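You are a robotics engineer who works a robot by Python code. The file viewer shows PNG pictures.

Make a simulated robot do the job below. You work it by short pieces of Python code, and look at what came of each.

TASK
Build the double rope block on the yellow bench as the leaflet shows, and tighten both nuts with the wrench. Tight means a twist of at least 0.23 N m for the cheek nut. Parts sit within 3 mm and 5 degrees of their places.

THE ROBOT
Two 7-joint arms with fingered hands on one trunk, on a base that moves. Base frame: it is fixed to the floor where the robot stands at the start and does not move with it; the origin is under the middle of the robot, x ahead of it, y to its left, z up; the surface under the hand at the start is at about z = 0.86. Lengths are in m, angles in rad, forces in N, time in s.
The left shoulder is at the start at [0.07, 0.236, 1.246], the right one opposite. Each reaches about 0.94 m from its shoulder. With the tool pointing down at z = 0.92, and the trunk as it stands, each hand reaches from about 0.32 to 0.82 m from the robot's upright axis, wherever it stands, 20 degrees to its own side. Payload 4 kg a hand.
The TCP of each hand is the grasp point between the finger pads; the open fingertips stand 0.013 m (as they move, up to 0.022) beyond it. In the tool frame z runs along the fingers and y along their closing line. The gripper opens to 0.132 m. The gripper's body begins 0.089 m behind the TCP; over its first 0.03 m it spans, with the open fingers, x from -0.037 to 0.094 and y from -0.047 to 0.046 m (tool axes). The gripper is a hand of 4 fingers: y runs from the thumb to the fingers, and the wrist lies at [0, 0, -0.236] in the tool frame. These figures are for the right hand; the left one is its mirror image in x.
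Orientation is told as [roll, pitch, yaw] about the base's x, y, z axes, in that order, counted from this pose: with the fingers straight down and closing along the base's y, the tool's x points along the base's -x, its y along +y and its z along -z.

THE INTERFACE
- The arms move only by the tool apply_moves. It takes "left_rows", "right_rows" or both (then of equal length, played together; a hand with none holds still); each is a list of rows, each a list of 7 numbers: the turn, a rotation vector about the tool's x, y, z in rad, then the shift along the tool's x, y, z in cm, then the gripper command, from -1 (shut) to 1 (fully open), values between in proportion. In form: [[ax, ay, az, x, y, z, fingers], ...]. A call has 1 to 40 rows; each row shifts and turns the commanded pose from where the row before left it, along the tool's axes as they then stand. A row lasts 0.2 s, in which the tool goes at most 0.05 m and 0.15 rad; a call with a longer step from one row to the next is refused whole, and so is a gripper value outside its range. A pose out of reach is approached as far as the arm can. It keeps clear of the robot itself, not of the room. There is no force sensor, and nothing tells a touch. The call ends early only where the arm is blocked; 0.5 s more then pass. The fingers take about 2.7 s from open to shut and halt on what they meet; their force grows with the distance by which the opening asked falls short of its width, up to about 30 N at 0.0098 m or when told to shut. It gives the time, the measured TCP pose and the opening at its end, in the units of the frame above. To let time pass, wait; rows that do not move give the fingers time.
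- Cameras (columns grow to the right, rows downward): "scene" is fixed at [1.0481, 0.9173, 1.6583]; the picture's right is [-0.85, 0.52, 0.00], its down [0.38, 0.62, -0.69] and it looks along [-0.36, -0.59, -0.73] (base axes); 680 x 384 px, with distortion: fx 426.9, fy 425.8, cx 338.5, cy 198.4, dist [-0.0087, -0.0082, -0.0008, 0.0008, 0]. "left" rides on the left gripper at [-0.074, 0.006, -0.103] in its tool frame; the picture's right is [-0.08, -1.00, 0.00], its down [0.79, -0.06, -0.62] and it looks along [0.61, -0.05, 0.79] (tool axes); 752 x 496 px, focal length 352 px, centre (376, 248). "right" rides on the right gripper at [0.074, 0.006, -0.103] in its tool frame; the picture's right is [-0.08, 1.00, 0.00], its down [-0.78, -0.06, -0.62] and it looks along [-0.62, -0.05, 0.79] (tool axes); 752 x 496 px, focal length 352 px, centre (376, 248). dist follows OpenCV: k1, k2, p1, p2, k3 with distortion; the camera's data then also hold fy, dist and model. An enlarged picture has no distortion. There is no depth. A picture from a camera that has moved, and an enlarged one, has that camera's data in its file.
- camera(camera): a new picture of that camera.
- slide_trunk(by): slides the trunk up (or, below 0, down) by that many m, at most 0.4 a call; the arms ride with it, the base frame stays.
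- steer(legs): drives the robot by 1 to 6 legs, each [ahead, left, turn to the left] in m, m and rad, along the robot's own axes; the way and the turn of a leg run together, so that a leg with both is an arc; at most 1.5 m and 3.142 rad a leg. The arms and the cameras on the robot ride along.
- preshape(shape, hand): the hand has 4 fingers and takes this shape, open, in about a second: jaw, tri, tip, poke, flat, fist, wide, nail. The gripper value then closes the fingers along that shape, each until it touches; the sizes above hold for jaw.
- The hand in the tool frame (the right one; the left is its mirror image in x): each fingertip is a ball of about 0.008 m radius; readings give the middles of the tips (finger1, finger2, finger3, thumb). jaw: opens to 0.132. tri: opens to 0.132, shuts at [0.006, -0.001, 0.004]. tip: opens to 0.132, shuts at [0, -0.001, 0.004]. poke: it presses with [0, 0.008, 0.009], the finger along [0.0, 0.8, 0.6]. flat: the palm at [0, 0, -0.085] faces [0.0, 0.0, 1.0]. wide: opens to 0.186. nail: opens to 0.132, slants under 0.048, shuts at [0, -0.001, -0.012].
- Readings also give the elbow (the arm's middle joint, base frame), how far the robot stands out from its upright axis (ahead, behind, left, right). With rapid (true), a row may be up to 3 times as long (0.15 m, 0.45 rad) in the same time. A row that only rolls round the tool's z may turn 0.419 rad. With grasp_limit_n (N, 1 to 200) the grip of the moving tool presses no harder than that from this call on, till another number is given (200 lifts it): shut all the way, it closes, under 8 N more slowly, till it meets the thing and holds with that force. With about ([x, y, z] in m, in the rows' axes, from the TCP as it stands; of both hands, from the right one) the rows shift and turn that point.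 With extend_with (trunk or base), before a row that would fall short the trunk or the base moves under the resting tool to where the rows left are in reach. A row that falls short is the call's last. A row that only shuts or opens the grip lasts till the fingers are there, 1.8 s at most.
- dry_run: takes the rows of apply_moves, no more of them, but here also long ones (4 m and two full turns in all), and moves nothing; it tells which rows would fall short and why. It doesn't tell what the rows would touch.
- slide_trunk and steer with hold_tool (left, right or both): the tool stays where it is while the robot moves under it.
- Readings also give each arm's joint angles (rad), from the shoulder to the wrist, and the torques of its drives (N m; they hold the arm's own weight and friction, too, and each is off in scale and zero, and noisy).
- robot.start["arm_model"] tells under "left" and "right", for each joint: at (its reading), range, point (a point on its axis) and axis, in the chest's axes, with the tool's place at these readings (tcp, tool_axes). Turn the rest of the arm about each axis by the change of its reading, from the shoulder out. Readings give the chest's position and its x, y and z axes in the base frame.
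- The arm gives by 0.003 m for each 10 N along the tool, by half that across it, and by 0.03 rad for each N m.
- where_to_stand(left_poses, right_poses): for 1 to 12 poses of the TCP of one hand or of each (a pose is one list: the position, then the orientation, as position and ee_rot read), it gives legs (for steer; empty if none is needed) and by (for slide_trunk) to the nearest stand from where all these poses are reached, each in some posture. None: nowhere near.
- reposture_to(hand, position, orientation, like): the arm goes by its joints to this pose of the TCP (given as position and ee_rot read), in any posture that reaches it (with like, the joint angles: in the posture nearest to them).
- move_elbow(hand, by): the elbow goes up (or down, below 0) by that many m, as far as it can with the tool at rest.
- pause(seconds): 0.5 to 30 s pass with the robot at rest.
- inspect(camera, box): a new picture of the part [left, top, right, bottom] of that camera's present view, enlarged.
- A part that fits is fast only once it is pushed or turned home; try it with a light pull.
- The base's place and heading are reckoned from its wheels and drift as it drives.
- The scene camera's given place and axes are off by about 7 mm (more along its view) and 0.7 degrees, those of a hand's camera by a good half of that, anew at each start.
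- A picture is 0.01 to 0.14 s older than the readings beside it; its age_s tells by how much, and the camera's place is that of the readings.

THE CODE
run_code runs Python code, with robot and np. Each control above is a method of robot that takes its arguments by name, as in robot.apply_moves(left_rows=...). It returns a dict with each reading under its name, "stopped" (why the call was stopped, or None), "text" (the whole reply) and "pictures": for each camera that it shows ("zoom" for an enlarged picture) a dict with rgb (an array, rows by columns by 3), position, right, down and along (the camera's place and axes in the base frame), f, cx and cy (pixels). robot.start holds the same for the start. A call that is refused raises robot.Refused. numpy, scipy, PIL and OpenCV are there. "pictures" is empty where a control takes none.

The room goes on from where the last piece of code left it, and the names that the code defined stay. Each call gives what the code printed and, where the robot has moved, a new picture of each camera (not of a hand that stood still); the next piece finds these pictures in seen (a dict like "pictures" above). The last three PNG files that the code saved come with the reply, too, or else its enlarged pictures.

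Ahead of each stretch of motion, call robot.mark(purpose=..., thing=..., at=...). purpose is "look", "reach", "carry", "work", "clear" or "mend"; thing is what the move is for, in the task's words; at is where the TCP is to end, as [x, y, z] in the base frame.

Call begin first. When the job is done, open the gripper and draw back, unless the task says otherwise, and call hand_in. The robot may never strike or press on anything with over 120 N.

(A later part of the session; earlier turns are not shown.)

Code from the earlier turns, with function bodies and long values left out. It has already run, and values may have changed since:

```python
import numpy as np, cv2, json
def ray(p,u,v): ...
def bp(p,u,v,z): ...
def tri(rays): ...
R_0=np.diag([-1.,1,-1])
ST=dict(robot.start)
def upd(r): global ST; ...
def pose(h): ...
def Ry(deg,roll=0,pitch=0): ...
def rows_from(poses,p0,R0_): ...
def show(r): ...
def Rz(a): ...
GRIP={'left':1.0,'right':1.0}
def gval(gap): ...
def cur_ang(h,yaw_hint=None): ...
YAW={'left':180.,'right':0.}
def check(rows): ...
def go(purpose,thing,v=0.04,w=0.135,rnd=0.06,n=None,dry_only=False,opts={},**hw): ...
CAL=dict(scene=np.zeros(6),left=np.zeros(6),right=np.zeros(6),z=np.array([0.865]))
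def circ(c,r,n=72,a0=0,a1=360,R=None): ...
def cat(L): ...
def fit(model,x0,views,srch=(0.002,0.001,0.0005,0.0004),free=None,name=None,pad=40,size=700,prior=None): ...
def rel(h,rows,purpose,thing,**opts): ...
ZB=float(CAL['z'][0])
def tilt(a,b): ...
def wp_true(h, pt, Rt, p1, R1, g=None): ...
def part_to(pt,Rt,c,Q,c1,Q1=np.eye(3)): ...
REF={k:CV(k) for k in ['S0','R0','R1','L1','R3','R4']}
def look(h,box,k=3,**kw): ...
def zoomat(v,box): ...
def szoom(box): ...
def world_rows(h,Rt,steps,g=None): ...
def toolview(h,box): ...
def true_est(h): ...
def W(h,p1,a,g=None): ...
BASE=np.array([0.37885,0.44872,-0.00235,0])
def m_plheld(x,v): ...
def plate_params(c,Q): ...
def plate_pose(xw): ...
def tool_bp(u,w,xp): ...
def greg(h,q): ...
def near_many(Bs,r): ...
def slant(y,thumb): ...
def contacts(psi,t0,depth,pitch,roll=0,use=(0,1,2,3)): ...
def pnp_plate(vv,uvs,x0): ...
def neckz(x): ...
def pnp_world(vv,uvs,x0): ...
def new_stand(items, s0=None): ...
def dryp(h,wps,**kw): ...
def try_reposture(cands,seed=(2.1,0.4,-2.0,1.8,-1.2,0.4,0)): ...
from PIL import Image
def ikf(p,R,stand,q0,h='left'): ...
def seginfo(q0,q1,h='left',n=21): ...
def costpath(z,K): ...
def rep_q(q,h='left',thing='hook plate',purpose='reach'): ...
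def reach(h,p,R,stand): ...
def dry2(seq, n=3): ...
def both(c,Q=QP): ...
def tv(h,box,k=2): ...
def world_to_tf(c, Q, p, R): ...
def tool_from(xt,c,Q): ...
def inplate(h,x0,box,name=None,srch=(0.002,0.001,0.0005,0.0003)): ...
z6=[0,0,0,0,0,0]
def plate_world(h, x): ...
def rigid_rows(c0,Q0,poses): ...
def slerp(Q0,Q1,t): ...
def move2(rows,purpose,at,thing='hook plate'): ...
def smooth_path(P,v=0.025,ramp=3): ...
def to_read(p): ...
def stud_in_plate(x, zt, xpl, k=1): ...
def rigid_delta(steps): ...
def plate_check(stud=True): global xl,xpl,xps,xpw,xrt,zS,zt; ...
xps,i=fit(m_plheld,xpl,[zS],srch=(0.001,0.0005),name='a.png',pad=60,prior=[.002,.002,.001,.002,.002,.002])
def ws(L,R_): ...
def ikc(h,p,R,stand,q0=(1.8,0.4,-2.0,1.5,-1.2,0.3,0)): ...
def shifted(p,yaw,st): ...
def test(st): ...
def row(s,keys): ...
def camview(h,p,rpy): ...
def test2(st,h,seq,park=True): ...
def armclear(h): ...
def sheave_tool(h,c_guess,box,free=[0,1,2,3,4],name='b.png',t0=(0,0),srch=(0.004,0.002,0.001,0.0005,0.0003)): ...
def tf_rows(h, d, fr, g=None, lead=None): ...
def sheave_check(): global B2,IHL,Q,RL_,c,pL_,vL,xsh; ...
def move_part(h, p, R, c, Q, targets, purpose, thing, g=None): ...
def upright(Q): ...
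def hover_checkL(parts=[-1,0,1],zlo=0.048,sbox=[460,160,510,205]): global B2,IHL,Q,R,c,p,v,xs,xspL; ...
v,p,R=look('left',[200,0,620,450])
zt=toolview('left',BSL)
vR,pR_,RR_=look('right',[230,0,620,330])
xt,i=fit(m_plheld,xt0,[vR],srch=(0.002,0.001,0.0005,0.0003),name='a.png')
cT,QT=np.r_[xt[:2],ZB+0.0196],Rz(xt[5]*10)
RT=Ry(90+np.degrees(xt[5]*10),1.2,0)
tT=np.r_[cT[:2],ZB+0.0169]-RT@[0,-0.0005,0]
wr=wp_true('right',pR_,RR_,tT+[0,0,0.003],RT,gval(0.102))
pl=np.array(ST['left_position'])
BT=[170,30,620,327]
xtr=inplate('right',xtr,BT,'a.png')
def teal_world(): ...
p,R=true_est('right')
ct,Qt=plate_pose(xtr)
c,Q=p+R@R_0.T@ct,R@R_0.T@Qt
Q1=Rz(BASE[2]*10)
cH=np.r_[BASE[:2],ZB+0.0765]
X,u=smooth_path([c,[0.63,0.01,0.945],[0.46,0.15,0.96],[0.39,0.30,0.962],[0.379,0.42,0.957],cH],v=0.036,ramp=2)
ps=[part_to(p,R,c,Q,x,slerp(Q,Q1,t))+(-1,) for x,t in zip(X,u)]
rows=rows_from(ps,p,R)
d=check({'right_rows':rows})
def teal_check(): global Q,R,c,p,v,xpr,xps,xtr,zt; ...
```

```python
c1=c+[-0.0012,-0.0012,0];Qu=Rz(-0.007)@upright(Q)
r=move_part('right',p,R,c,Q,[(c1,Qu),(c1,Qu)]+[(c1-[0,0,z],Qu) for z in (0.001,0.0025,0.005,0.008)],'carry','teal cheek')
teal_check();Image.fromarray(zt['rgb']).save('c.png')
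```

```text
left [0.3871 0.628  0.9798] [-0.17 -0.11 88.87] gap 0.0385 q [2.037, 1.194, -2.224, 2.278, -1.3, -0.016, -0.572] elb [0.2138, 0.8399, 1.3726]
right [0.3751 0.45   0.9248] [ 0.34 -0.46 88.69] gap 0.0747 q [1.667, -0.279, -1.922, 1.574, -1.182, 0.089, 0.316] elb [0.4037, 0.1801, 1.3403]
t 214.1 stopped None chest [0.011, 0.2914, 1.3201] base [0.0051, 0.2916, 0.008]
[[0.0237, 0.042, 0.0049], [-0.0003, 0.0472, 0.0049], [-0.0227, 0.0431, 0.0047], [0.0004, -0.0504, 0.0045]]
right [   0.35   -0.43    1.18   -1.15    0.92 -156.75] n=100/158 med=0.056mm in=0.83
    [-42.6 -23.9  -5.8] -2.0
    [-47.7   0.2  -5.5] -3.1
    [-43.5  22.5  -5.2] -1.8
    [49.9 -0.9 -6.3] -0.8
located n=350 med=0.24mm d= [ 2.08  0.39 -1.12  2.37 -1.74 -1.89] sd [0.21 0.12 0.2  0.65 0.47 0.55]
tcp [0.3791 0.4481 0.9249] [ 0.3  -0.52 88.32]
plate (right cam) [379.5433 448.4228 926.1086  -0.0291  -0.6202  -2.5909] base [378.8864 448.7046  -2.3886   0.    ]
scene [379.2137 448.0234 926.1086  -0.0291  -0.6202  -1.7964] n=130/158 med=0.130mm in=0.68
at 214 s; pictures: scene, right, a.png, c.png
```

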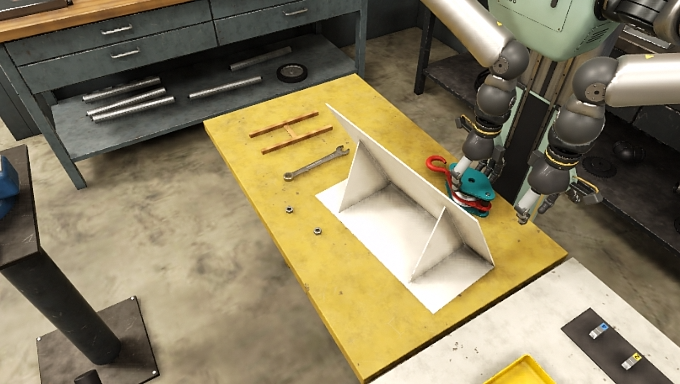

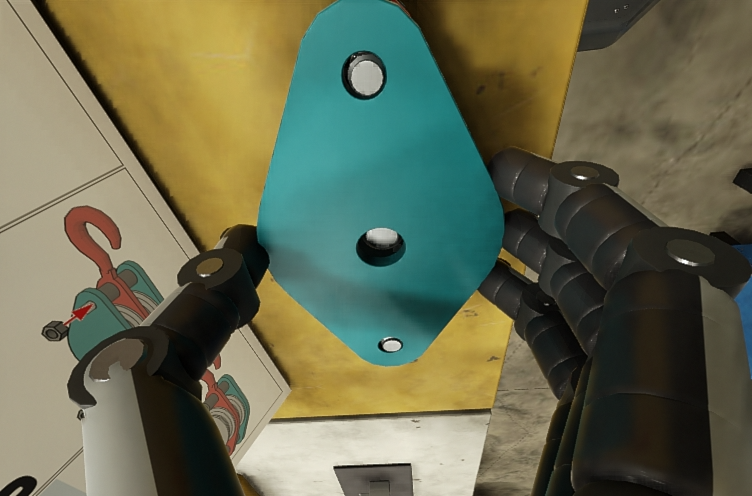

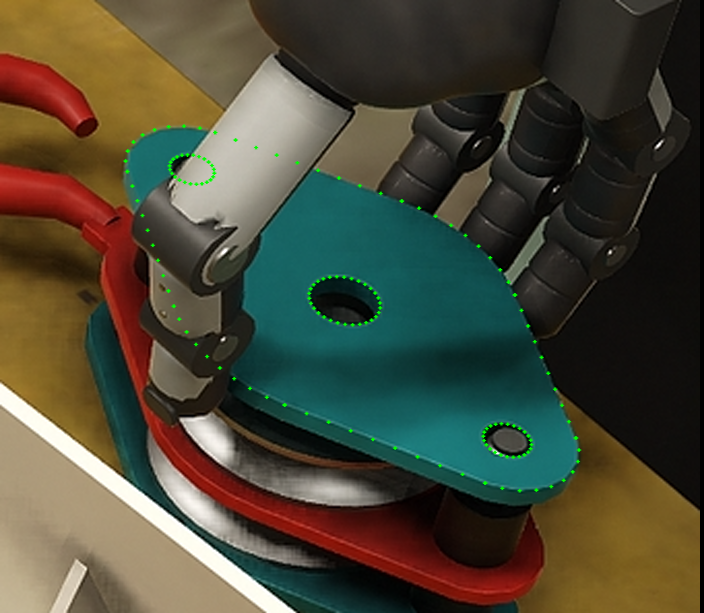

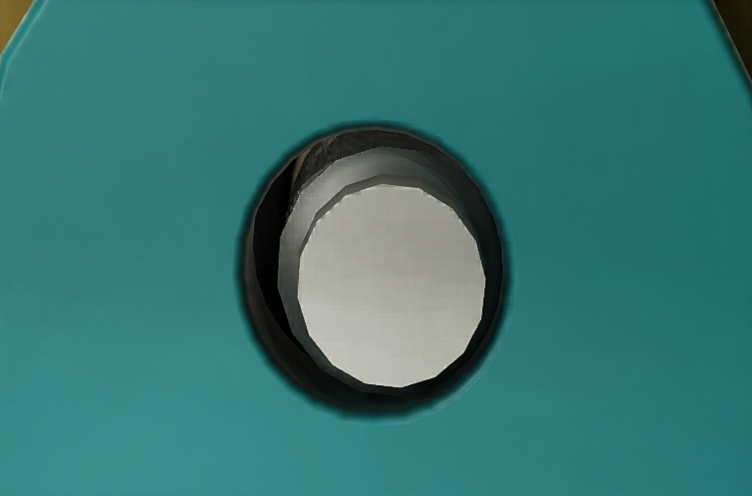

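```python
c1=c+[-0.0004,0.0003,0]
r=move_part('right',p,R,c,Q,[(c1-[0,0,z],Q) for z in (0.002,0.005,0.009,0.0117)],'carry','teal cheek')
teal_check();print((c[2]-ZB)*1000)
```

```text
left [0.3871 0.628  0.9799] [-0.17 -0.11 88.87] gap 0.0385 q [2.037, 1.194, -2.224, 2.278, -1.3, -0.017, -0.572] elb [0.2138, 0.8399, 1.3726]
right [0.3742 0.4507 0.9141] [ 0.34 -0.4  88.81] gap 0.0747 q [1.646, -0.288, -1.941, 1.557, -1.171, 0.075, 0.309] elb [0.402, 0.1827, 1.335]
t 215.2 stopped None chest [0.011, 0.2914, 1.3201] base [0.0051, 0.2916, 0.008]
[[0.0237, 0.042, 0.0049], [-0.0003, 0.0472, 0.0049], [-0.0227, 0.0431, 0.0047], [0.0004, -0.0504, 0.0045]]
right [   0.17   -0.48    1.11   -1.08    0.26 -156.7 ] n=93/158 med=0.063mm in=0.77
    [-42.6 -23.7  -5.6] -2.0
    [-47.7   0.3  -5.5] -3.0
    [-43.6  22.7  -5.3] -1.7
    [49.9 -0.7 -6.2] -0.8
located n=364 med=0.21mm d= [ 0.63 -0.68  0.12  1.21 -0.71 -0.99] sd [0.23 0.12 0.18 0.53 0.46 0.61]
tcp [0.3784 0.4487 0.9135] [ 0.31 -0.45 88.32]
plate (right cam) [378.8398 448.8473 914.5947   0.5143  -0.5549  -2.5598] base [378.8864 448.7046  -2.3886   0.    ]
scene [378.6405 448.5744 914.5947   0.5143  -0.5549  -2.8372] n=120/158 med=0.151mm in=0.57
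53.117595927250406
at 215 s; pictures: scene, right, a.png
```

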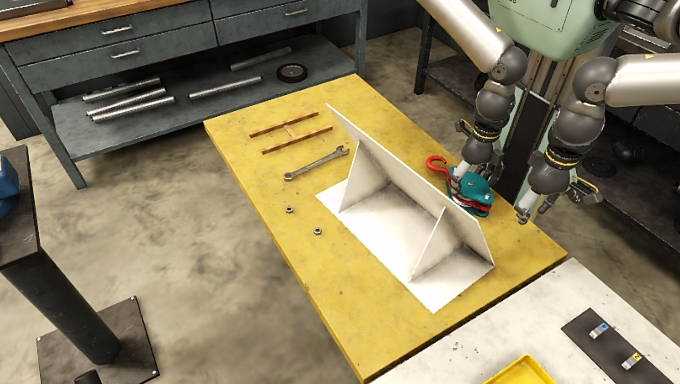

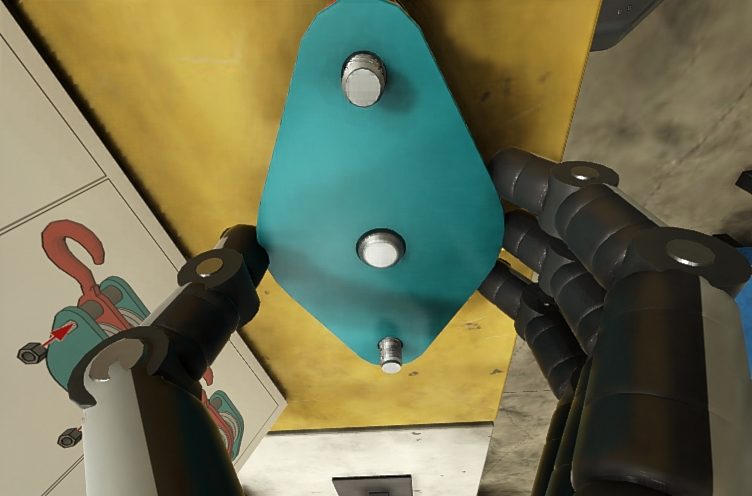

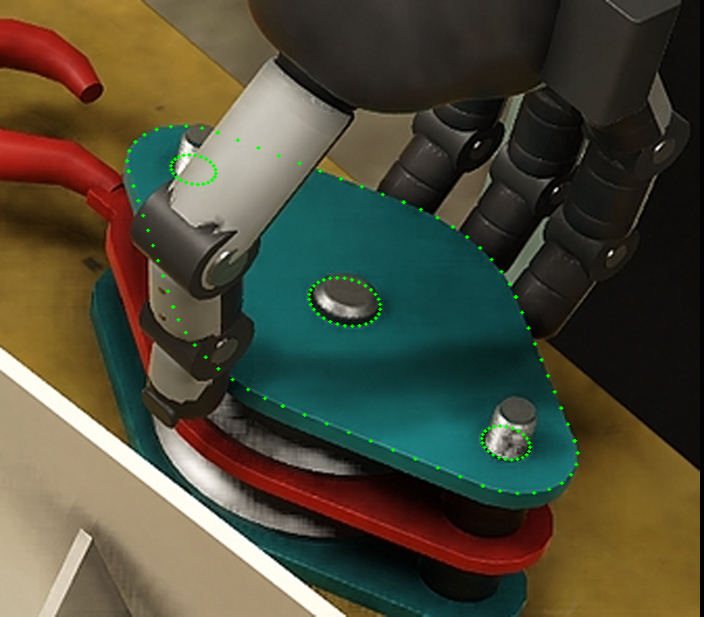

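```python
r=rel('right',[z6+[gval(0.102)]],'clear','teal cheek')
teal_check();print((c[2]-ZB)*1000)
def hexv(c,af,ang): 
    a=ang+np.radians(30+60*np.arange(7));return np.array(c)+af/np.sqrt(3)*np.stack([np.cos(a),np.sin(a),0*a],1)
def seg(a,b,n,m=0.15):
    t=np.linspace(m,1-m,n)[:,None];d=(b-a)/np.linalg.norm(b-a);return a+(b-a)*t,np.tile(d,(n,1))
def m_nut(x,v):
    # x: top centre xyz, tilt x,y (/10), angle of a flat's normal (/10), across flats, height, bore radius
    Q=tilt(x[3],x[4]);c=np.array(x[:3]);e=Q.T@(v['position']-c);V=hexv([0,0,0],x[6],x[5]*10);L=[circ([0,0,0],x[8],24)]
    for k in range(6):
        a,b=V[k],V[k+1];m=(a+b)/2;L.append(seg(a,b,5))
        if (e-m)[:2]@m[:2]/np.linalg.norm(m[:2])>0.15*np.linalg.norm(e): L.append(seg(a-[0,0,x[7]],b-[0,0,x[7]],5))
    P,T=cat(L);return P@Q.T+c,T@Q.T
zn1=szoom([278,202,302,218]);zn2=szoom([306,223,330,239])
Image.fromarray(zn1['rgb']).save('b.png');Image.fromarray(zn2['rgb']).save('c.png')
```

```text
left [0.3874 0.6281 0.98  ] [-0.17 -0.11 88.87] gap 0.0385 q [2.037, 1.194, -2.224, 2.276, -1.3, -0.016, -0.574] elb [0.2138, 0.8399, 1.3726]
right [0.3733 0.451  0.914 ] [ 0.34 -0.46 88.69] gap 0.1016 q [1.644, -0.29, -1.943, 1.553, -1.169, 0.075, 0.305] elb [0.402, 0.1827, 1.335]
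t 216.8 stopped None chest [0.0107, 0.2914, 1.3201] base [0.0051, 0.2916, 0.008]
[[0.0224, 0.0588, 0.0049], [0.0001, 0.0587, 0.0054], [-0.0228, 0.0588, 0.0047], [0.0, -0.0598, 0.0041]]
right [   0.21   -0.11    2.03    0.12    0.62 -156.76] n=97/158 med=0.061mm in=0.86
    [-59.  -22.4  -7.1] 12.4
    [-58.8  -0.1  -7.5] 8.2
    [-58.8  22.8  -6.7] 12.4
    [59.7 -0.4 -6.1] 8.9
located n=404 med=0.22mm d= [ 1.53 -0.33 -0.51  0.33 -0.42 -1.09] sd [0.22 0.11 0.17 0.51 0.46 0.59]
tcp [0.3788 0.449  0.9125] [ 0.28 -0.54 88.31]
plate (right cam) [378.9549 449.1878 914.4894   0.342    0.5881  -2.6245] base [378.8864 448.7046  -2.3886   0.    ]
scene [378.6251 448.9944 914.4894   0.342    0.5881  -2.5117] n=125/158 med=0.150mm in=0.58
53.012340644800204
at 217 s; pictures: scene, right, a.png, b.png, c.png
```

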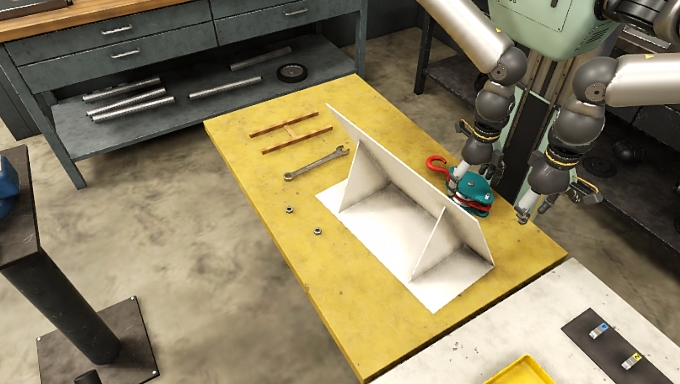

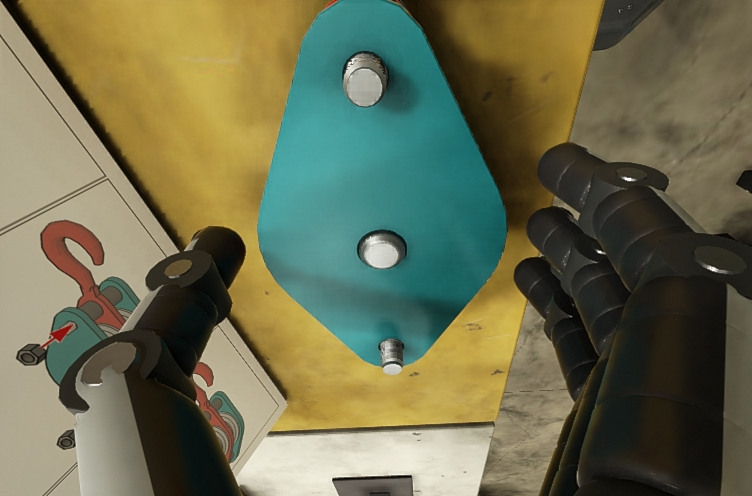

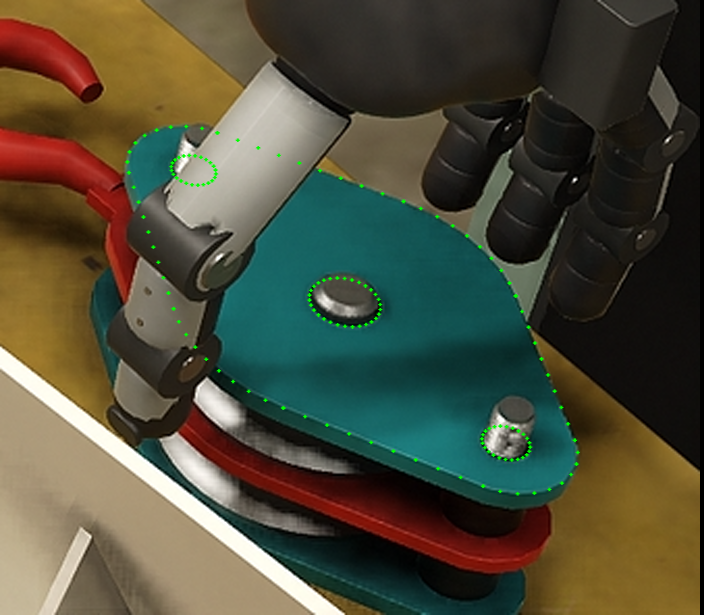

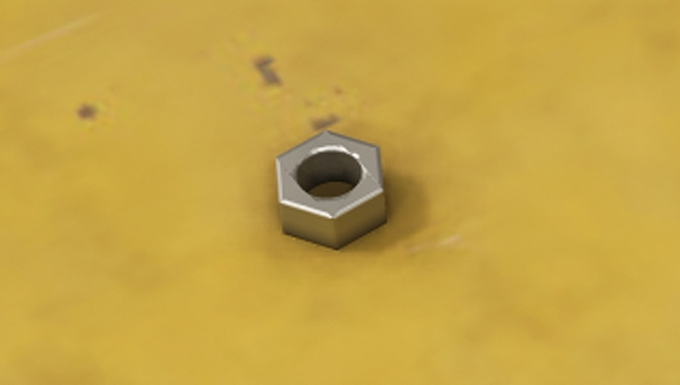

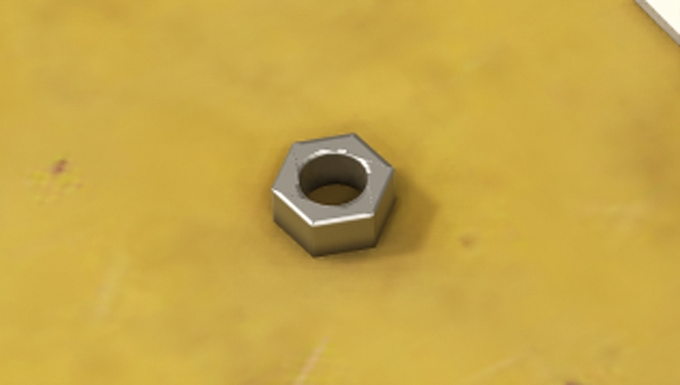

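```python
def fit_nut(z,uv,name,h=0.0084):
    c=bp(z,*uv,ZB+h);out=[]
    for a in range(0,60,10):
        x,i=fit(m_nut,[*c,0,0,np.radians(a)/10,0.017,h,0.0053],[z],free=[0,1,5],srch=(0.001,0.0005))
        out.append((float(i.split('med=')[1][:5])-0.002*int(i[2:].split('/')[0]),x))
    x=min(out,key=lambda a:a[0])[1]
    x,i=fit(m_nut,x,[z],free=[0,1,5,6,7,8],srch=(0.0006,0.0003),name=name,pad=60);print(np.round(x*1000,2),np.degrees(x[5]*10),i);return x
N1=fit_nut(zn1,(329,173),'a.png');N2=fit_nut(zn2,(334,179),'b.png')
```

```text
Traceback (most recent call last):
  File "code152", line 4, in fit_nut
    x,i=fit(m_nut,[*c,0,0,np.radians(a)/10,0.017,h,0.0053],[z],free=[0,1,5],srch=(0.001,0.0005))
        ~~~^^^^^^^^^^^^^^^^^^^^^^^^^^^^^^^^^^^^^^^^^^^^^^^^^^^^^^^^^^^^^^^^^^^^^^^^^^^^^^^^^^^^^
  File "code31", line 11, in fit
    s=least_squares(f,x[free],x_scale=1e-3);x=full(s.x)
  File "code31", line 10, in f
    r=raw(y)/(sr/5);return np.r_[np.sign(r)*np.sqrt(np.log1p(r*r)),(y-x0[free])/sg]
      ~~~^^^
  File "code31", line 8, in raw
    def raw(y): return np.concatenate([(((proj(v,model(full(y),v)[0])-e)*n).sum(1)/px)[ok] for v,(e,n,ok,px) in zip(views,E)])
                                          ~~~~~~~~~~~~~~~~~~~~~~~~~~~^~
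ValueError: operands could not be broadcast together with shapes (64,2) (69,2)
at 217 s; pictures: none, as the robot has not moved
```

```python
def nutmodel(x0,bevel=0.0,bottom=True,bore=True):
    def m(x,v):
        Q=tilt(x[3],x[4]);c=np.array(x[:3]);e=tilt(x0[3],x0[4]).T@(v['position']-np.array(x0[:3]));V=hexv([0,0,0],x[6],x[5]*10);V0=hexv([0,0,0],x0[6],x0[5]*10)
        L=[circ([0,0,0],x[8],24)] if bore else []
        for k in range(6):
            a,b=V[k],V[k+1];m0=(V0[k]+V0[k+1])/2;L.append(seg(a,b,5))
            if bottom and (e-m0)[:2]@m0[:2]/np.linalg.norm(m0[:2])>0.15*np.linalg.norm(e): L.append(seg(a-[0,0,x[7]],b-[0,0,x[7]],5))
        P,T=cat(L);return P@Q.T+c,T@Q.T
    return m
def fit_nut(z,uv,name,h=0.0084):
    c=bp(z,*uv,ZB+h);out=[]
    for a in range(0,60,10):
        x0=[*c,0,0,np.radians(a)/10,0.017,h,0.0053]
        x,i=fit(nutmodel(x0),x0,[z],free=[0,1,5],srch=(0.001,0.0005))
        out.append((float(i.split('med=')[1][:5])-0.002*int(i[2:].split('/')[0]),x))
    x=min(out,key=lambda a:a[0])[1]
    x,i=fit(nutmodel(x),x,[z],free=[0,1,5,6,7,8],srch=(0.0006,0.0003),name=name,pad=60);print(np.round(x*1000,2),np.degrees(x[5]*10),i);return x
N1=fit_nut(zn1,(329,173),'a.png');N2=fit_nut(zn2,(334,179),'b.png')
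```

```text
[782.96 248.97 869.88   0.     0.    63.44  17.2    7.7    5.22] 36.34950325069713 n=64/64 med=0.026mm in=0.97
[757.42 345.21 869.88   0.     0.    17.55  17.13   7.78   5.29] 10.053287001741484 n=69/69 med=0.029mm in=0.91
at 217 s; pictures: a.png, b.png
```

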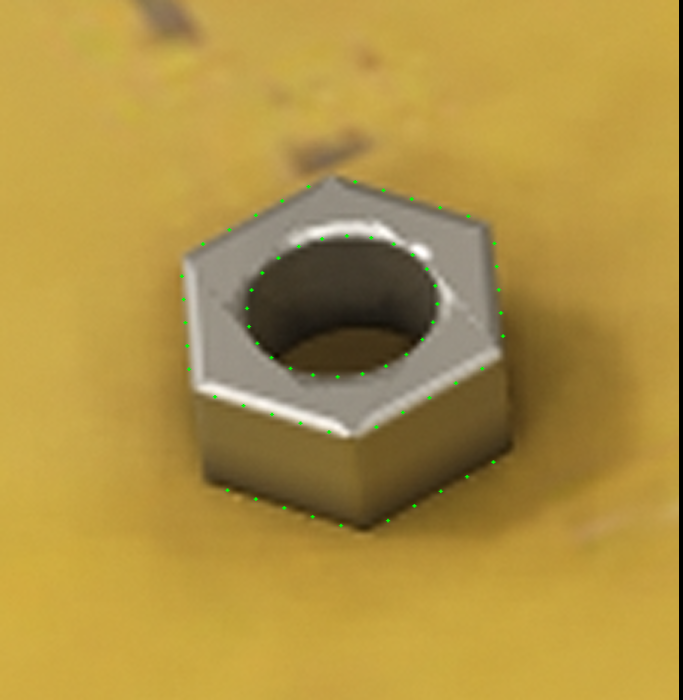

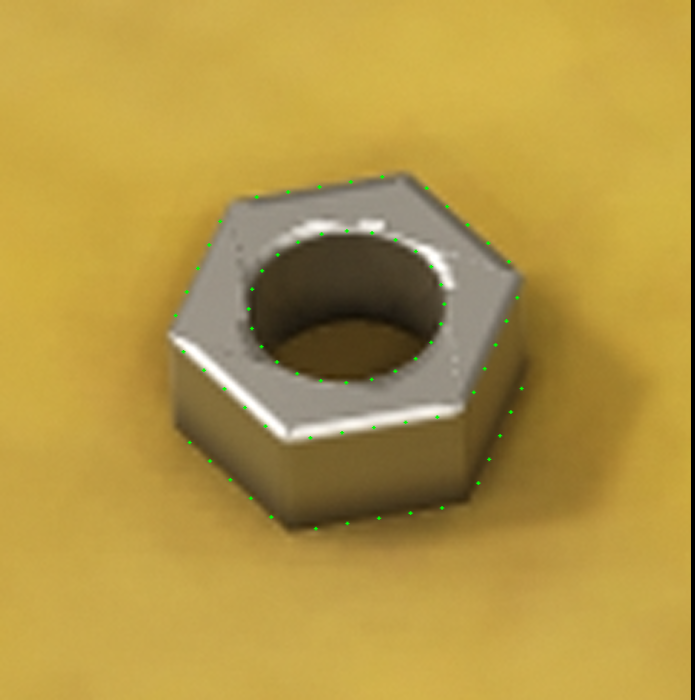

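```python
def dryseq(h,st,seq,other=None):
    # seq of (x,y,z,yaw) in the world, as if the robot stood at st (dz relative to the present trunk); yaw unwrapped
    b=ST['robot x, y, heading'];p,R=pose(h);y0=YAW[h];ps=[];p0=p
    for s in seq:
        p1,_=shifted(s[:3],0,st);y1=s[3]-np.degrees(st[2]-b[2]);n=max(1,int(np.ceil(abs(y1-y0)/100)))
        for t in np.linspace(0,1,n+1)[1:]: ps.append((p0+(p1-p0)*t,Ry(y0+(y1-y0)*t),GRIP[h]))
        p0,y0=p1,y1
    t=robot.dry_run(**{h+'_rows':rows_from(ps,p,R)})['text'];print(st,len(ps),t.split('\n')[0][:420])
for st in [(0.12,0.28,0.43,0),(0.12,0.27,0.38,0),(0.11,0.28,0.45,0.0)]:
    pre=[(0.5,0.4,1.0,110),(0.83,0.17,1.0,180)]
    dryseq('right',st,pre+[(0.783,0.249,0.87,186),(0.78,0.26,1.18,186),(0.5,0.37,1.18,230),(0.3775,0.3926,0.93,280),(0.3775,0.3926,0.92,-20)])
    dryseq('right',st,pre+[(0.757,0.345,1.18,220),(0.757,0.345,0.87,220),(0.757,0.345,1.18,220),(0.5,0.45,1.18,240),(0.380,0.505,0.93,280),(0.380,0.505,0.92,-20)])
    for k,p_,y in [('nut1',(0.783,0.249,0.87),186),('nut2',(0.757,0.345,0.87),220),('s-',(0.3775,0.3926,0.92),130),('s+',(0.38,0.505,0.92),130)]:
        q,e,cl=ikc('right',p_,Ry(y),(*st[:3],0.075+st[3]),(1.8,0.4,-2.2,1.4,-1.1,0.3,-1.5));print('   ',k,q.round(2),round(e,4),round(cl,3))
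```

```text
(0.12, 0.28, 0.43, 0) 9 every row is in reach
(0.12, 0.28, 0.43, 0) 10 every row is in reach
    nut1 [ 1.73  0.57 -2.38  1.38 -0.88  0.26 -1.97] 0.0 0.116
    nut2 [ 1.75  0.32 -2.45  1.34 -0.79  0.34 -2.33] 0.0 0.096
    s- [ 1.66  0.06 -1.97  2.24 -1.2  -0.17  0.29] 0.0001 0.218
    s+ [ 1.6  -0.13 -1.88  1.84 -1.26 -0.05  0.13] 0.0 0.218
(0.12, 0.27, 0.38, 0) 9 every row is in reach
(0.12, 0.27, 0.38, 0) 10 every row is in reach
    nut1 [ 1.71  0.46 -2.37  1.31 -0.88  0.3  -1.96] 0.0 0.113
    nut2 [ 1.73  0.21 -2.45  1.25 -0.79  0.39 -2.33] 0.0 0.094
    s- [ 1.65  0.01 -1.95  2.17 -1.21 -0.14  0.24] 0.0001 0.22
    s+ [ 1.6  -0.2  -1.87  1.76 -1.27 -0.03  0.07] 0.0 0.222
(0.11, 0.28, 0.45, 0.0) 9 every row is in reach
(0.11, 0.28, 0.45, 0.0) 10 every row is in reach
    nut1 [ 1.73  0.58 -2.39  1.36 -0.88  0.28 -1.98] 0.0 0.115
    nut2 [ 1.75  0.34 -2.46  1.32 -0.79  0.35 -2.34] 0.0 0.096
    s- [ 1.67  0.1  -1.99  2.24 -1.19 -0.17  0.27] 0.0001 0.221
    s+ [ 1.61 -0.1  -1.89  1.85 -1.25 -0.05  0.11] 0.0 0.22
at 217 s; pictures: scene
```

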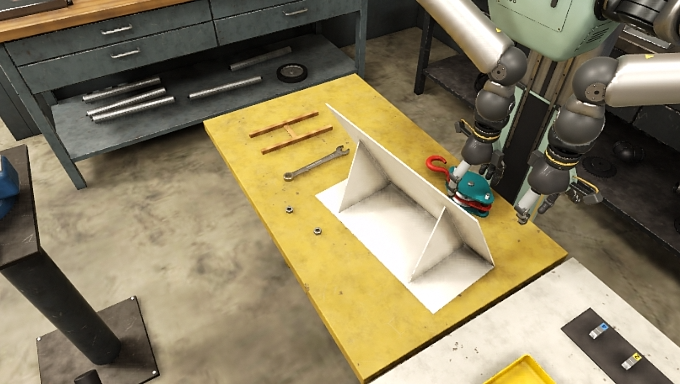

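```python
pr=np.array(ST['right_position'])
r=go('reach','nut',v=0.045,rnd=0.04,right=[(pr+[0,0,0.07],None,None),(np.array([0.43,0.18,1.0]),120,None),(np.array([0.59,-0.08,1.0]),161,None)])
if r is not None and not r['stopped']:
    r=upd(robot.preshape(shape='nail',hand='right'));GRIP['right']=1.0;print(ST['right_fingertips'])
    robot.mark(purpose='reach',thing='nut',at=[0.80,0.18,1.0])
    r=upd(robot.steer(legs=[[0.106,-0.036,0.43]]));show(r);STAND=7
    for h in YAW: YAW[h]=cur_ang(h,YAW[h]+25)[2]
    o=new_stand([('right',[130,0,620,400]),('left',[200,150,560,440])],s0=CAL['s',6]);Image.fromarray(o[0][0]['rgb']).save('a.png');print(armclear('right'))
```

```text
17 rows: every row is in reach
left [0.3874 0.6272 0.9803] [-0.17 -0.11 88.87] gap 0.0385 q [2.046, 1.194, -2.243, 2.274, -1.288, -0.019, -0.579] elb [0.2123, 0.8414, 1.3735]
right [ 0.5907 -0.0813  0.9993] [ -0.29   0.   160.66] gap 0.1018 q [1.953, 0.799, -2.251, 1.48, -1.187, 0.297, -2.147] elb [0.328, -0.1766, 1.4005]
t 221.3 stopped None chest [0.0106, 0.2887, 1.3223] base [0.0051, 0.2916, 0.008]
[[0.023, 0.1013, -0.0111], [-0.0007, 0.0736, 0.0048], [-0.0232, 0.1015, -0.0111], [0.0001, -0.0736, 0.0038]]
left [0.3183 0.744  0.9813] [ -0.23  -0.06 113.27] gap 0.0385 q [2.047, 1.196, -2.243, 2.276, -1.29, -0.021, -0.579] elb [0.0783, 0.8667, 1.3742]
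right [0.7995 0.1809 0.9987] [  -0.23    0.11 -174.92] gap 0.1305 q [1.955, 0.803, -2.251, 1.484, -1.187, 0.297, -2.145] elb [0.5987, -0.014, 1.4042]
t 224.0 stopped None chest [0.1163, 0.2792, 1.3236] base [0.1143, 0.2772, 0.437]
located n=1399 med=0.14mm d= [ 1.75  3.74 -0.18 -0.25 -0.73  6.88] sd [0.04 0.08 0.07 0.23 0.18 0.13]
tcp [0.8009 0.1787 1.    ] [  -0.32    0.15 -175.06]
located n=648 med=0.15mm d= [-2.62  1.07  0.22  0.24 -0.06  7.62] sd [0.15 0.1  0.19 0.37 0.46 0.28]
tcp [0.3232 0.7422 0.9819] [ -0.21  -0.16 113.18]
stand [ 2.9601 -1.5096 -2.9809]
[0.227, 0.187, 0.16]
at 224 s; pictures: scene, right, left, a.png
```

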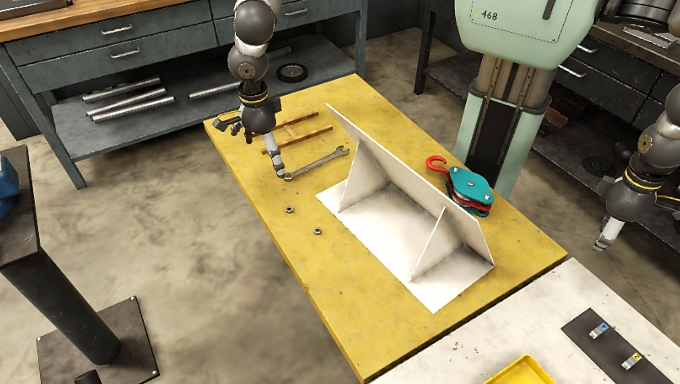

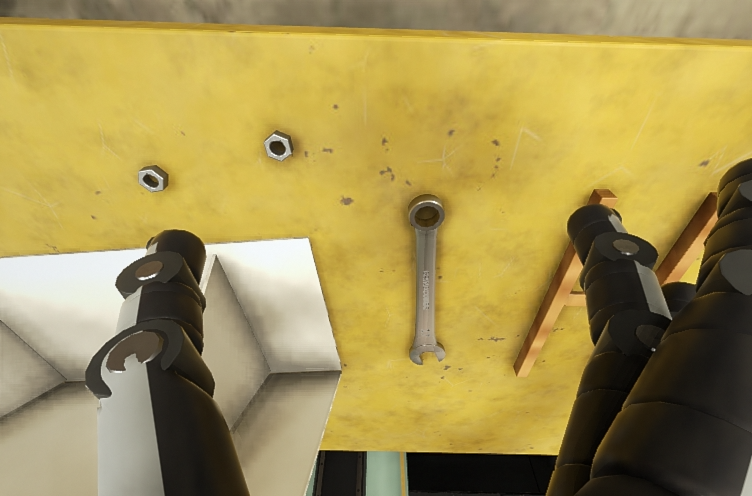

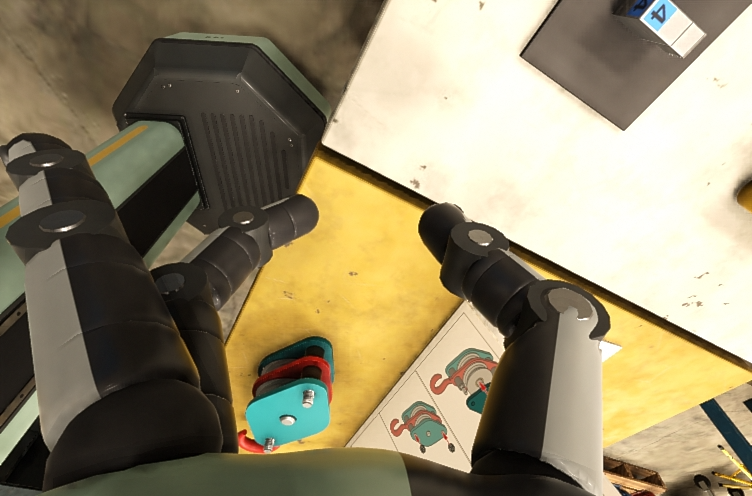

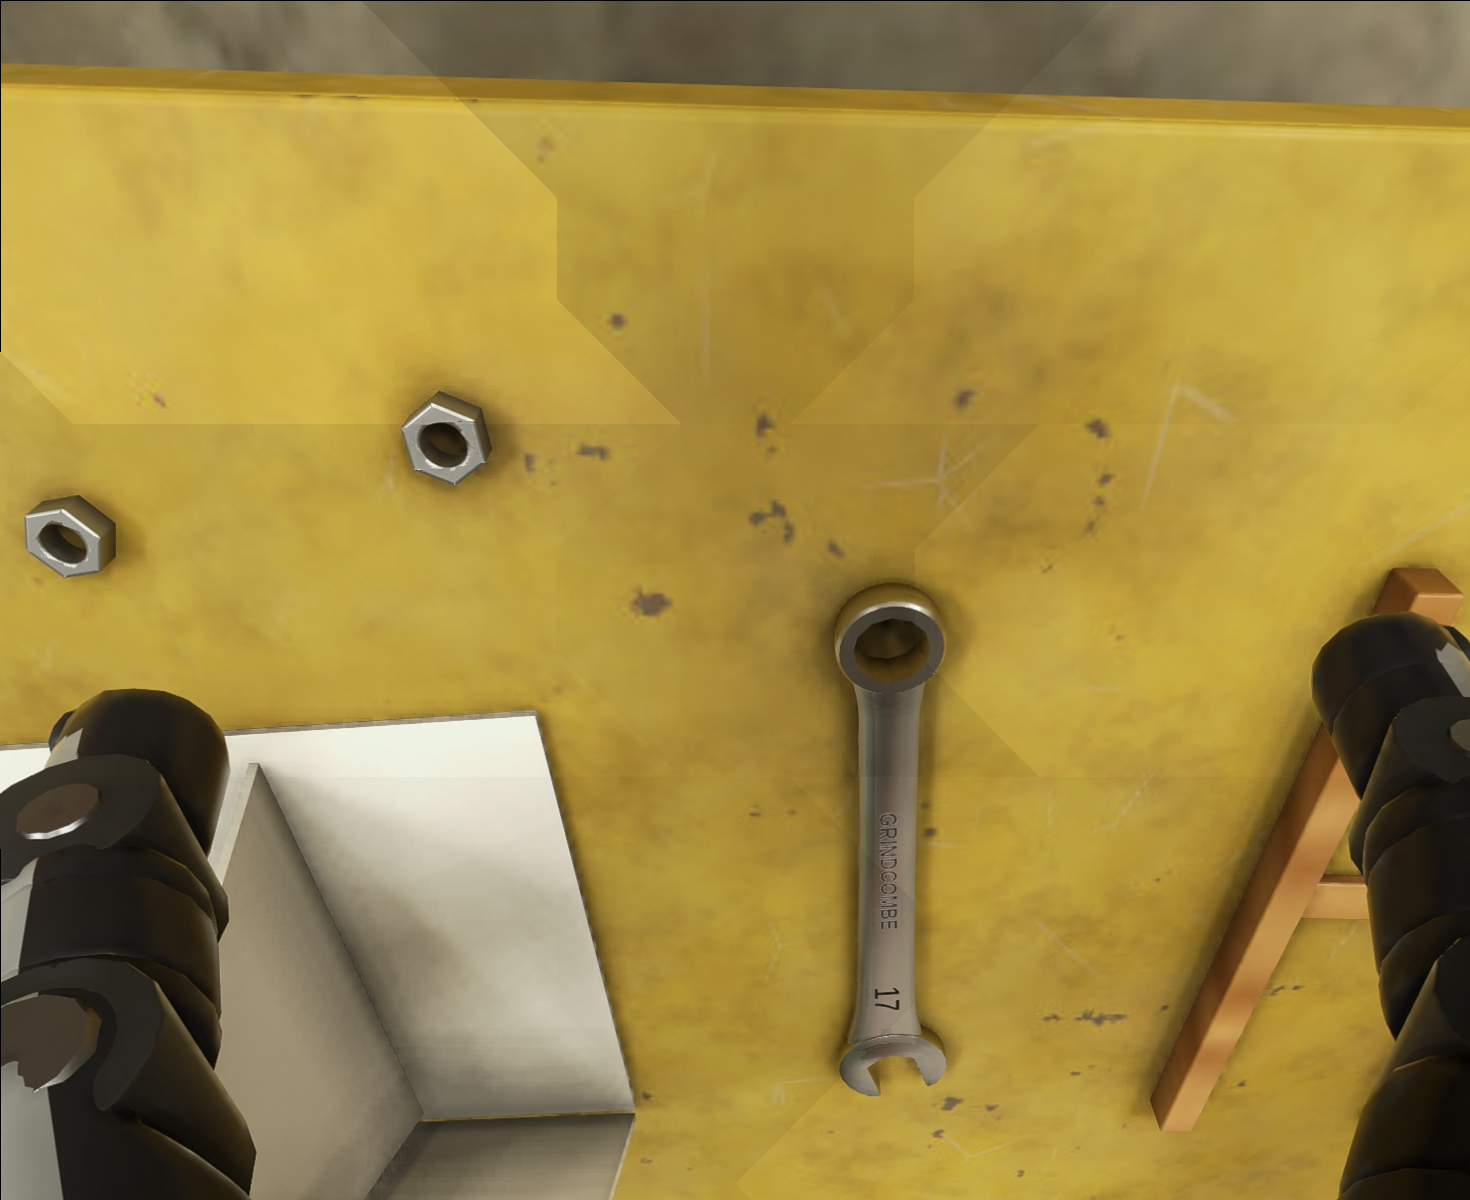

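```python
vW=o[0][0];REF['R8']=vW
zW1=zoomat(vW,[386,186,468,240]);zW2=zoomat(vW,[386,326,468,380]);zW3=zoomat(vW,[340,230,520,349])
Image.fromarray(zW1['rgb']).save('a.png');Image.fromarray(zW2['rgb']).save('b.png')
zW4=szoom([276,140,356,186]); Image.fromarray(zW4['rgb']).save('c.png')
```

```text
at 224 s; pictures: a.png, b.png, c.png
```

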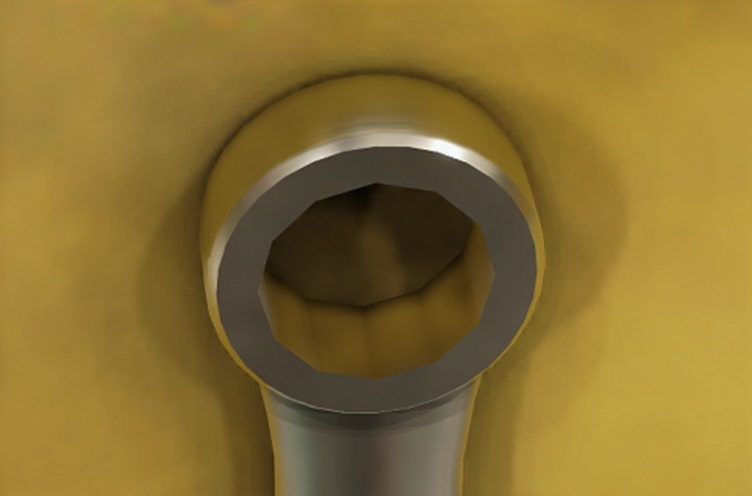

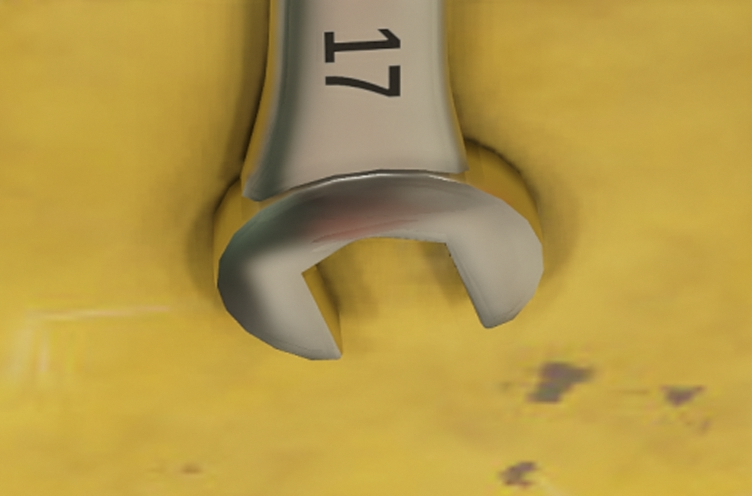

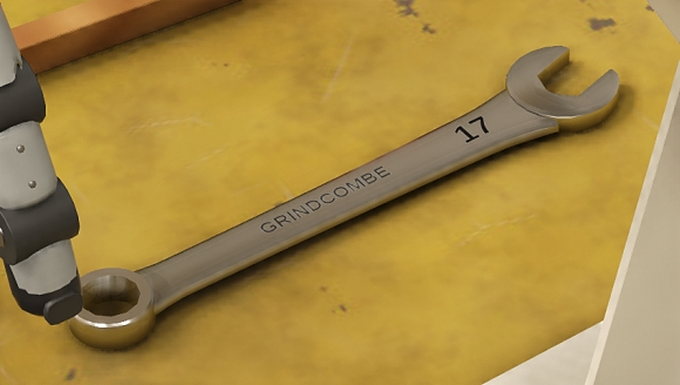

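```python
x,i=fit(nutmodel(N1),N1,[vW],free=[0,1,5],srch=(0.001,0.0005,0.0003));print(x*1000,i)
yawN1=np.degrees(N1[5]*10)+150
wr=W('right',[N1[0],N1[1],0.905],yawN1,gval(0.028))
r=go('reach','nut',v=0.025,right=[(wr[0]+[0.002,-0.005,0.04],wr[1],gval(0.035)),wr]);print(ST['right_fingertips'],armclear('right'))
Image.fromarray(szoom([255,160,325,225])['rgb']).save('a.png')
```

```text
[783.0947 248.5395 869.8771   0.       0.      63.5076  17.2003   7.6996   5.2226] n=50/64 med=0.091mm in=0.72
13 rows: every row is in reach
left [0.3222 0.7447 0.9808] [ -0.11  -0.06 113.27] gap 0.0385 q [2.046, 1.194, -2.243, 2.274, -1.29, -0.019, -0.579] elb [0.0734, 0.8657, 1.3741]
right [0.7795 0.2513 0.9043] [  -0.17   -0.17 -173.61] gap 0.0314 q [1.726, 0.637, -2.21, 1.403, -1.045, 0.211, -2.037] elb [0.6197, 0.0447, 1.3513]
t 227.1 stopped None chest [0.1191, 0.2805, 1.323] base [0.1145, 0.2772, 0.437]
[[0.0224, 0.1003, -0.0097], [-0.0007, 0.0237, -0.0114], [-0.0224, 0.0988, -0.0081], [0.0, -0.0223, -0.0137]] [0.144, 0.126, 0.124]
at 227 s; pictures: scene, right, a.png
```

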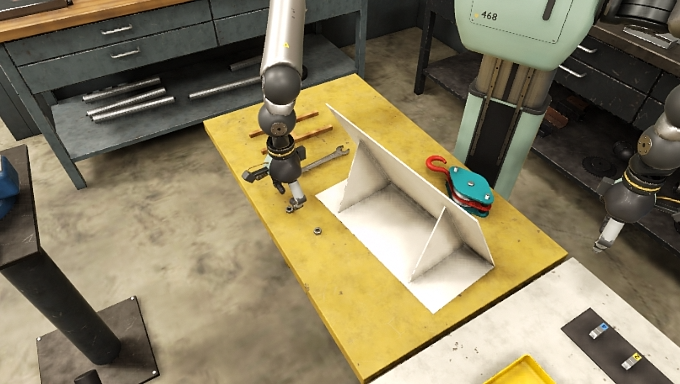

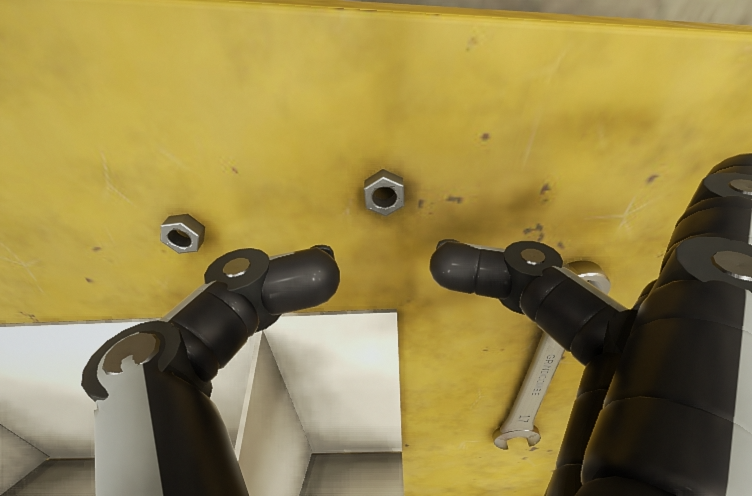

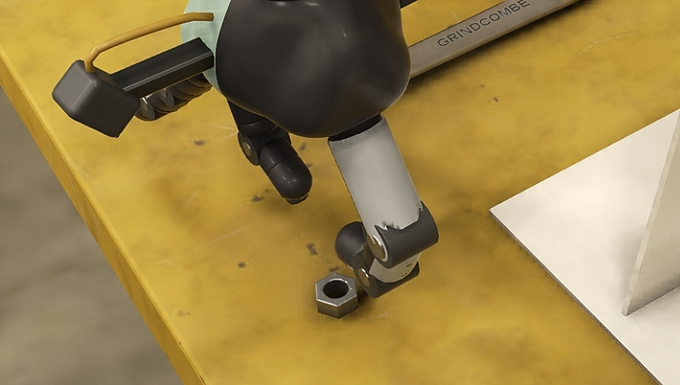

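```python
zt=toolview('right',[290,160,480,285]);Image.fromarray(zt['rgb']).save('a.png')
zS=szoom([276,183,312,215]);Image.fromarray(zS['rgb']).save('b.png')
v,p,R=look('right',[130,0,620,240])
print(ST['right_fingertips'])
ztn=toolview('right',[340,160,430,219]);g=R_0@R.T@(N1[:3]-p)
x0=[*g,0,0,N1[5]-np.radians(yawN1)/10,0.0171,0.0078,0.00525];xn,i=fit(nutmodel(x0),x0,[ztn],free=[0,1,2,5,7],srch=(0.001,0.0005,0.0003),name='c.png',pad=60);print(g*1000,xn*1000,i,np.degrees(xn[5]*10))
```

```text
located n=121 med=0.10mm d= [ 1.25 -0.38 -1.37 -0.16 -0.38  1.43] sd [0.21 0.23 0.16 1.22 1.4  0.91]
tcp [0.7836 0.2501 0.9044] [  -0.16   -0.05 -173.63]
[[0.0224, 0.1003, -0.0097], [-0.0007, 0.0237, -0.0114], [-0.0224, 0.0988, -0.0081], [0.0, -0.0223, -0.0137]]
[  0.769    1.127  -34.5342] [   0.6861    1.5193  -34.6513    0.        0.     -262.0186   17.1       7.7553    5.25  ] n=64/64 med=0.028mm in=1.00 -150.12559119220703
at 227 s; pictures: a.png, b.png, c.png
```

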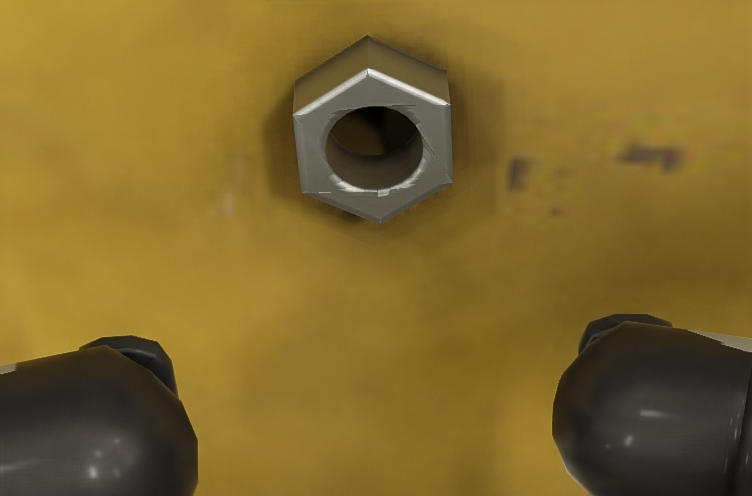

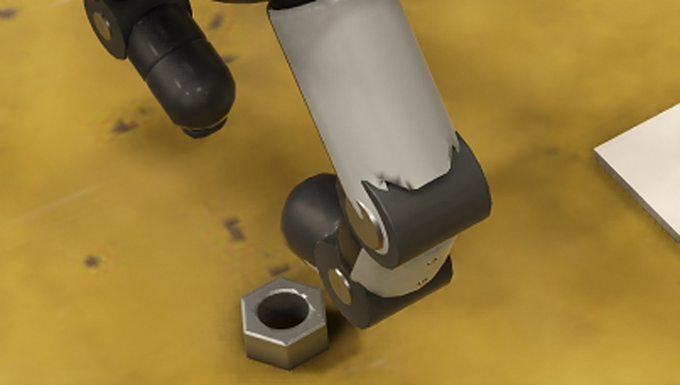

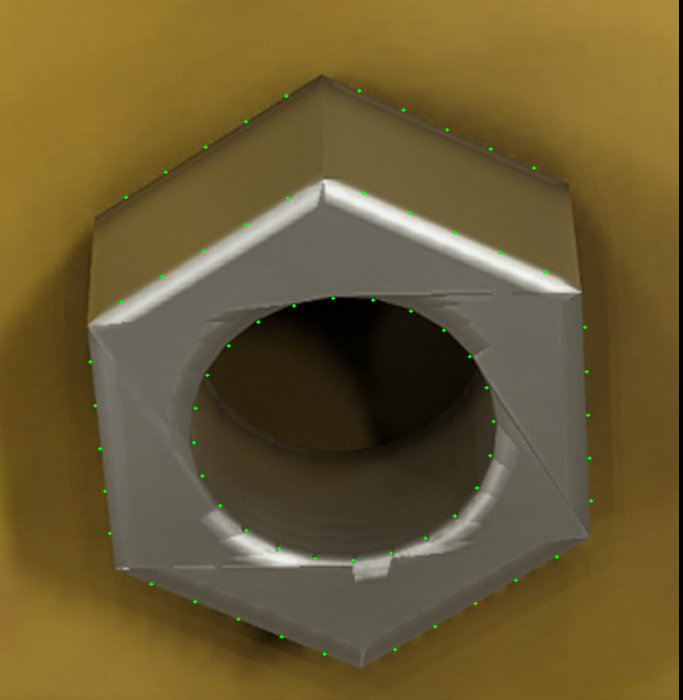

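```python
def tf_ray(z,u,w,p,R):
    o,d=ray(z,u,w);A=R@R_0.T;return p+A@o,A@d
for a,b in [((592,320),(190,135)),((581,342),(200,137)),((612,315),(183,129))]:
    X,e=tri([tf_ray(zt,*a,p,R),ray(zS,*b)]);print(R_0@R.T@(X-p)*1000,np.round(e,4))
# ball centres
for a,b in [((625,412),(202,95)),((110,445),(320,215))]:
    X,e=tri([tf_ray(zt,*a,p,R),ray(zS,*b)]);print('ball',R_0@R.T@(X-p)*1000,np.round(e,4))
for hw in (0.004,0.005,0.006):
    o=[]
    for uv in [(592,320),(612,315),(670,322),(160,342),(133,336),(82,346)]:
        O,d=ray(zt,*uv);t=(-hw-O[0])/d[0];o.append(np.round((O+t*d)[1:]*1000,1).tolist())
    print(hw,o)
```

```text
[-5.3484 19.3969  6.4732] [0. 0.]
[-3.432  18.3845  6.147 ] [0.0005 0.0005]
[-5.9996 20.9956  7.0986] [0.0002 0.0002]
ball [-0.4688 21.4101 13.0009] [0.0003 0.0003]
ball [ -0.3698 -21.0585  13.0776] [0.0002 0.0002]
0.004 [[19.7, 4.7], [21.4, 4.1], [26.0, 5.6], [-17.3, 3.9], [-19.8, 2.8], [-24.2, 3.7]]
0.005 [[19.5, 6.0], [21.2, 5.4], [25.7, 6.9], [-17.0, 5.2], [-19.5, 4.1], [-23.8, 5.1]]
0.006 [[19.3, 7.3], [21.0, 6.8], [25.4, 8.2], [-16.7, 6.5], [-19.1, 5.4], [-23.4, 6.4]]
at 227 s; pictures: none, as the robot has not moved
```

```python
robot.mark(purpose='reach',thing='nut',at=[0.783,0.249,0.875])
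r=upd(robot.preshape(shape='tip',hand='right'));GRIP['right']=1.0;print(ST['right_fingertips'])
Rn=Ry(yawN1,1.5,0);tN=np.array([N1[0],N1[1]-0.0002,ZB+0.0128])-Rn@[0,-0.0015,0]
wr=wp_true('right',p,R,tN+[0,0,0.004],Rn,gval(0.032))
r=go('reach','nut',v=0.01,right=[(wr[0]+[0,0,0.014],wr[1],gval(0.034)),wr]);print(ST['right_fingertips'],armclear('right'))
def nut_tool(x0,box=[334,195,424,254],free=[0,1,2,3,4,5],name='c.png',srch=(0.0015,0.0007,0.0003),**kw):
    z=toolview('right',box);x,i=fit(nutmodel(x0,**kw),x0,[z],free=free,srch=srch,name=name,pad=90)
    print('nut in tool',np.round(x[:3]*1000,2),'tilt',np.round(np.degrees(x[3:5]*10),1),'ang',round(float(np.degrees(x[5]*10)),1),i);return x
g=R_0@Rn.T@(N1[:3]-tN-[0,0,0.004]);xn=nut_tool(np.array([*g,np.radians(-1.5)/10,0,np.radians(30)/10,0.0171,0.0078,0.00525]),free=[0,1,2,5]);print(g*1000)
```

```text
[[0.0224, 0.1003, -0.0097], [-0.0003, 0.072, 0.0058], [-0.0229, 0.1027, -0.0118], [-0.0001, -0.073, 0.0035]]
13 rows: every row is in reach
left [0.3223 0.7448 0.9808] [ -0.11  -0.06 113.27] gap 0.0385 q [2.046, 1.194, -2.243, 2.274, -1.29, -0.019, -0.579] elb [0.0734, 0.8657, 1.3741]
right [0.7802 0.25   0.8789] [   1.43   -0.17 -173.55] gap 0.0327 q [1.676, 0.604, -2.222, 1.36, -1.025, 0.192, -2.039] elb [0.6248, 0.0579, 1.3368]
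t 231.1 stopped None chest [0.1191, 0.2805, 1.323] base [0.1145, 0.2772, 0.437]
[[0.0224, 0.1023, -0.0112], [0.0, 0.0233, 0.0049], [-0.0232, 0.1012, -0.0109], [0.0008, -0.0259, 0.0031]] [0.126, 0.121, 0.124]
nut in tool [-0.02 -1.27 -9.22] tilt [-1.5  0. ] ang 29.9 n=64/64 med=0.025mm in=0.98
[-0.0221 -1.9186 -8.3919]
at 231 s; pictures: scene, right, c.png
```

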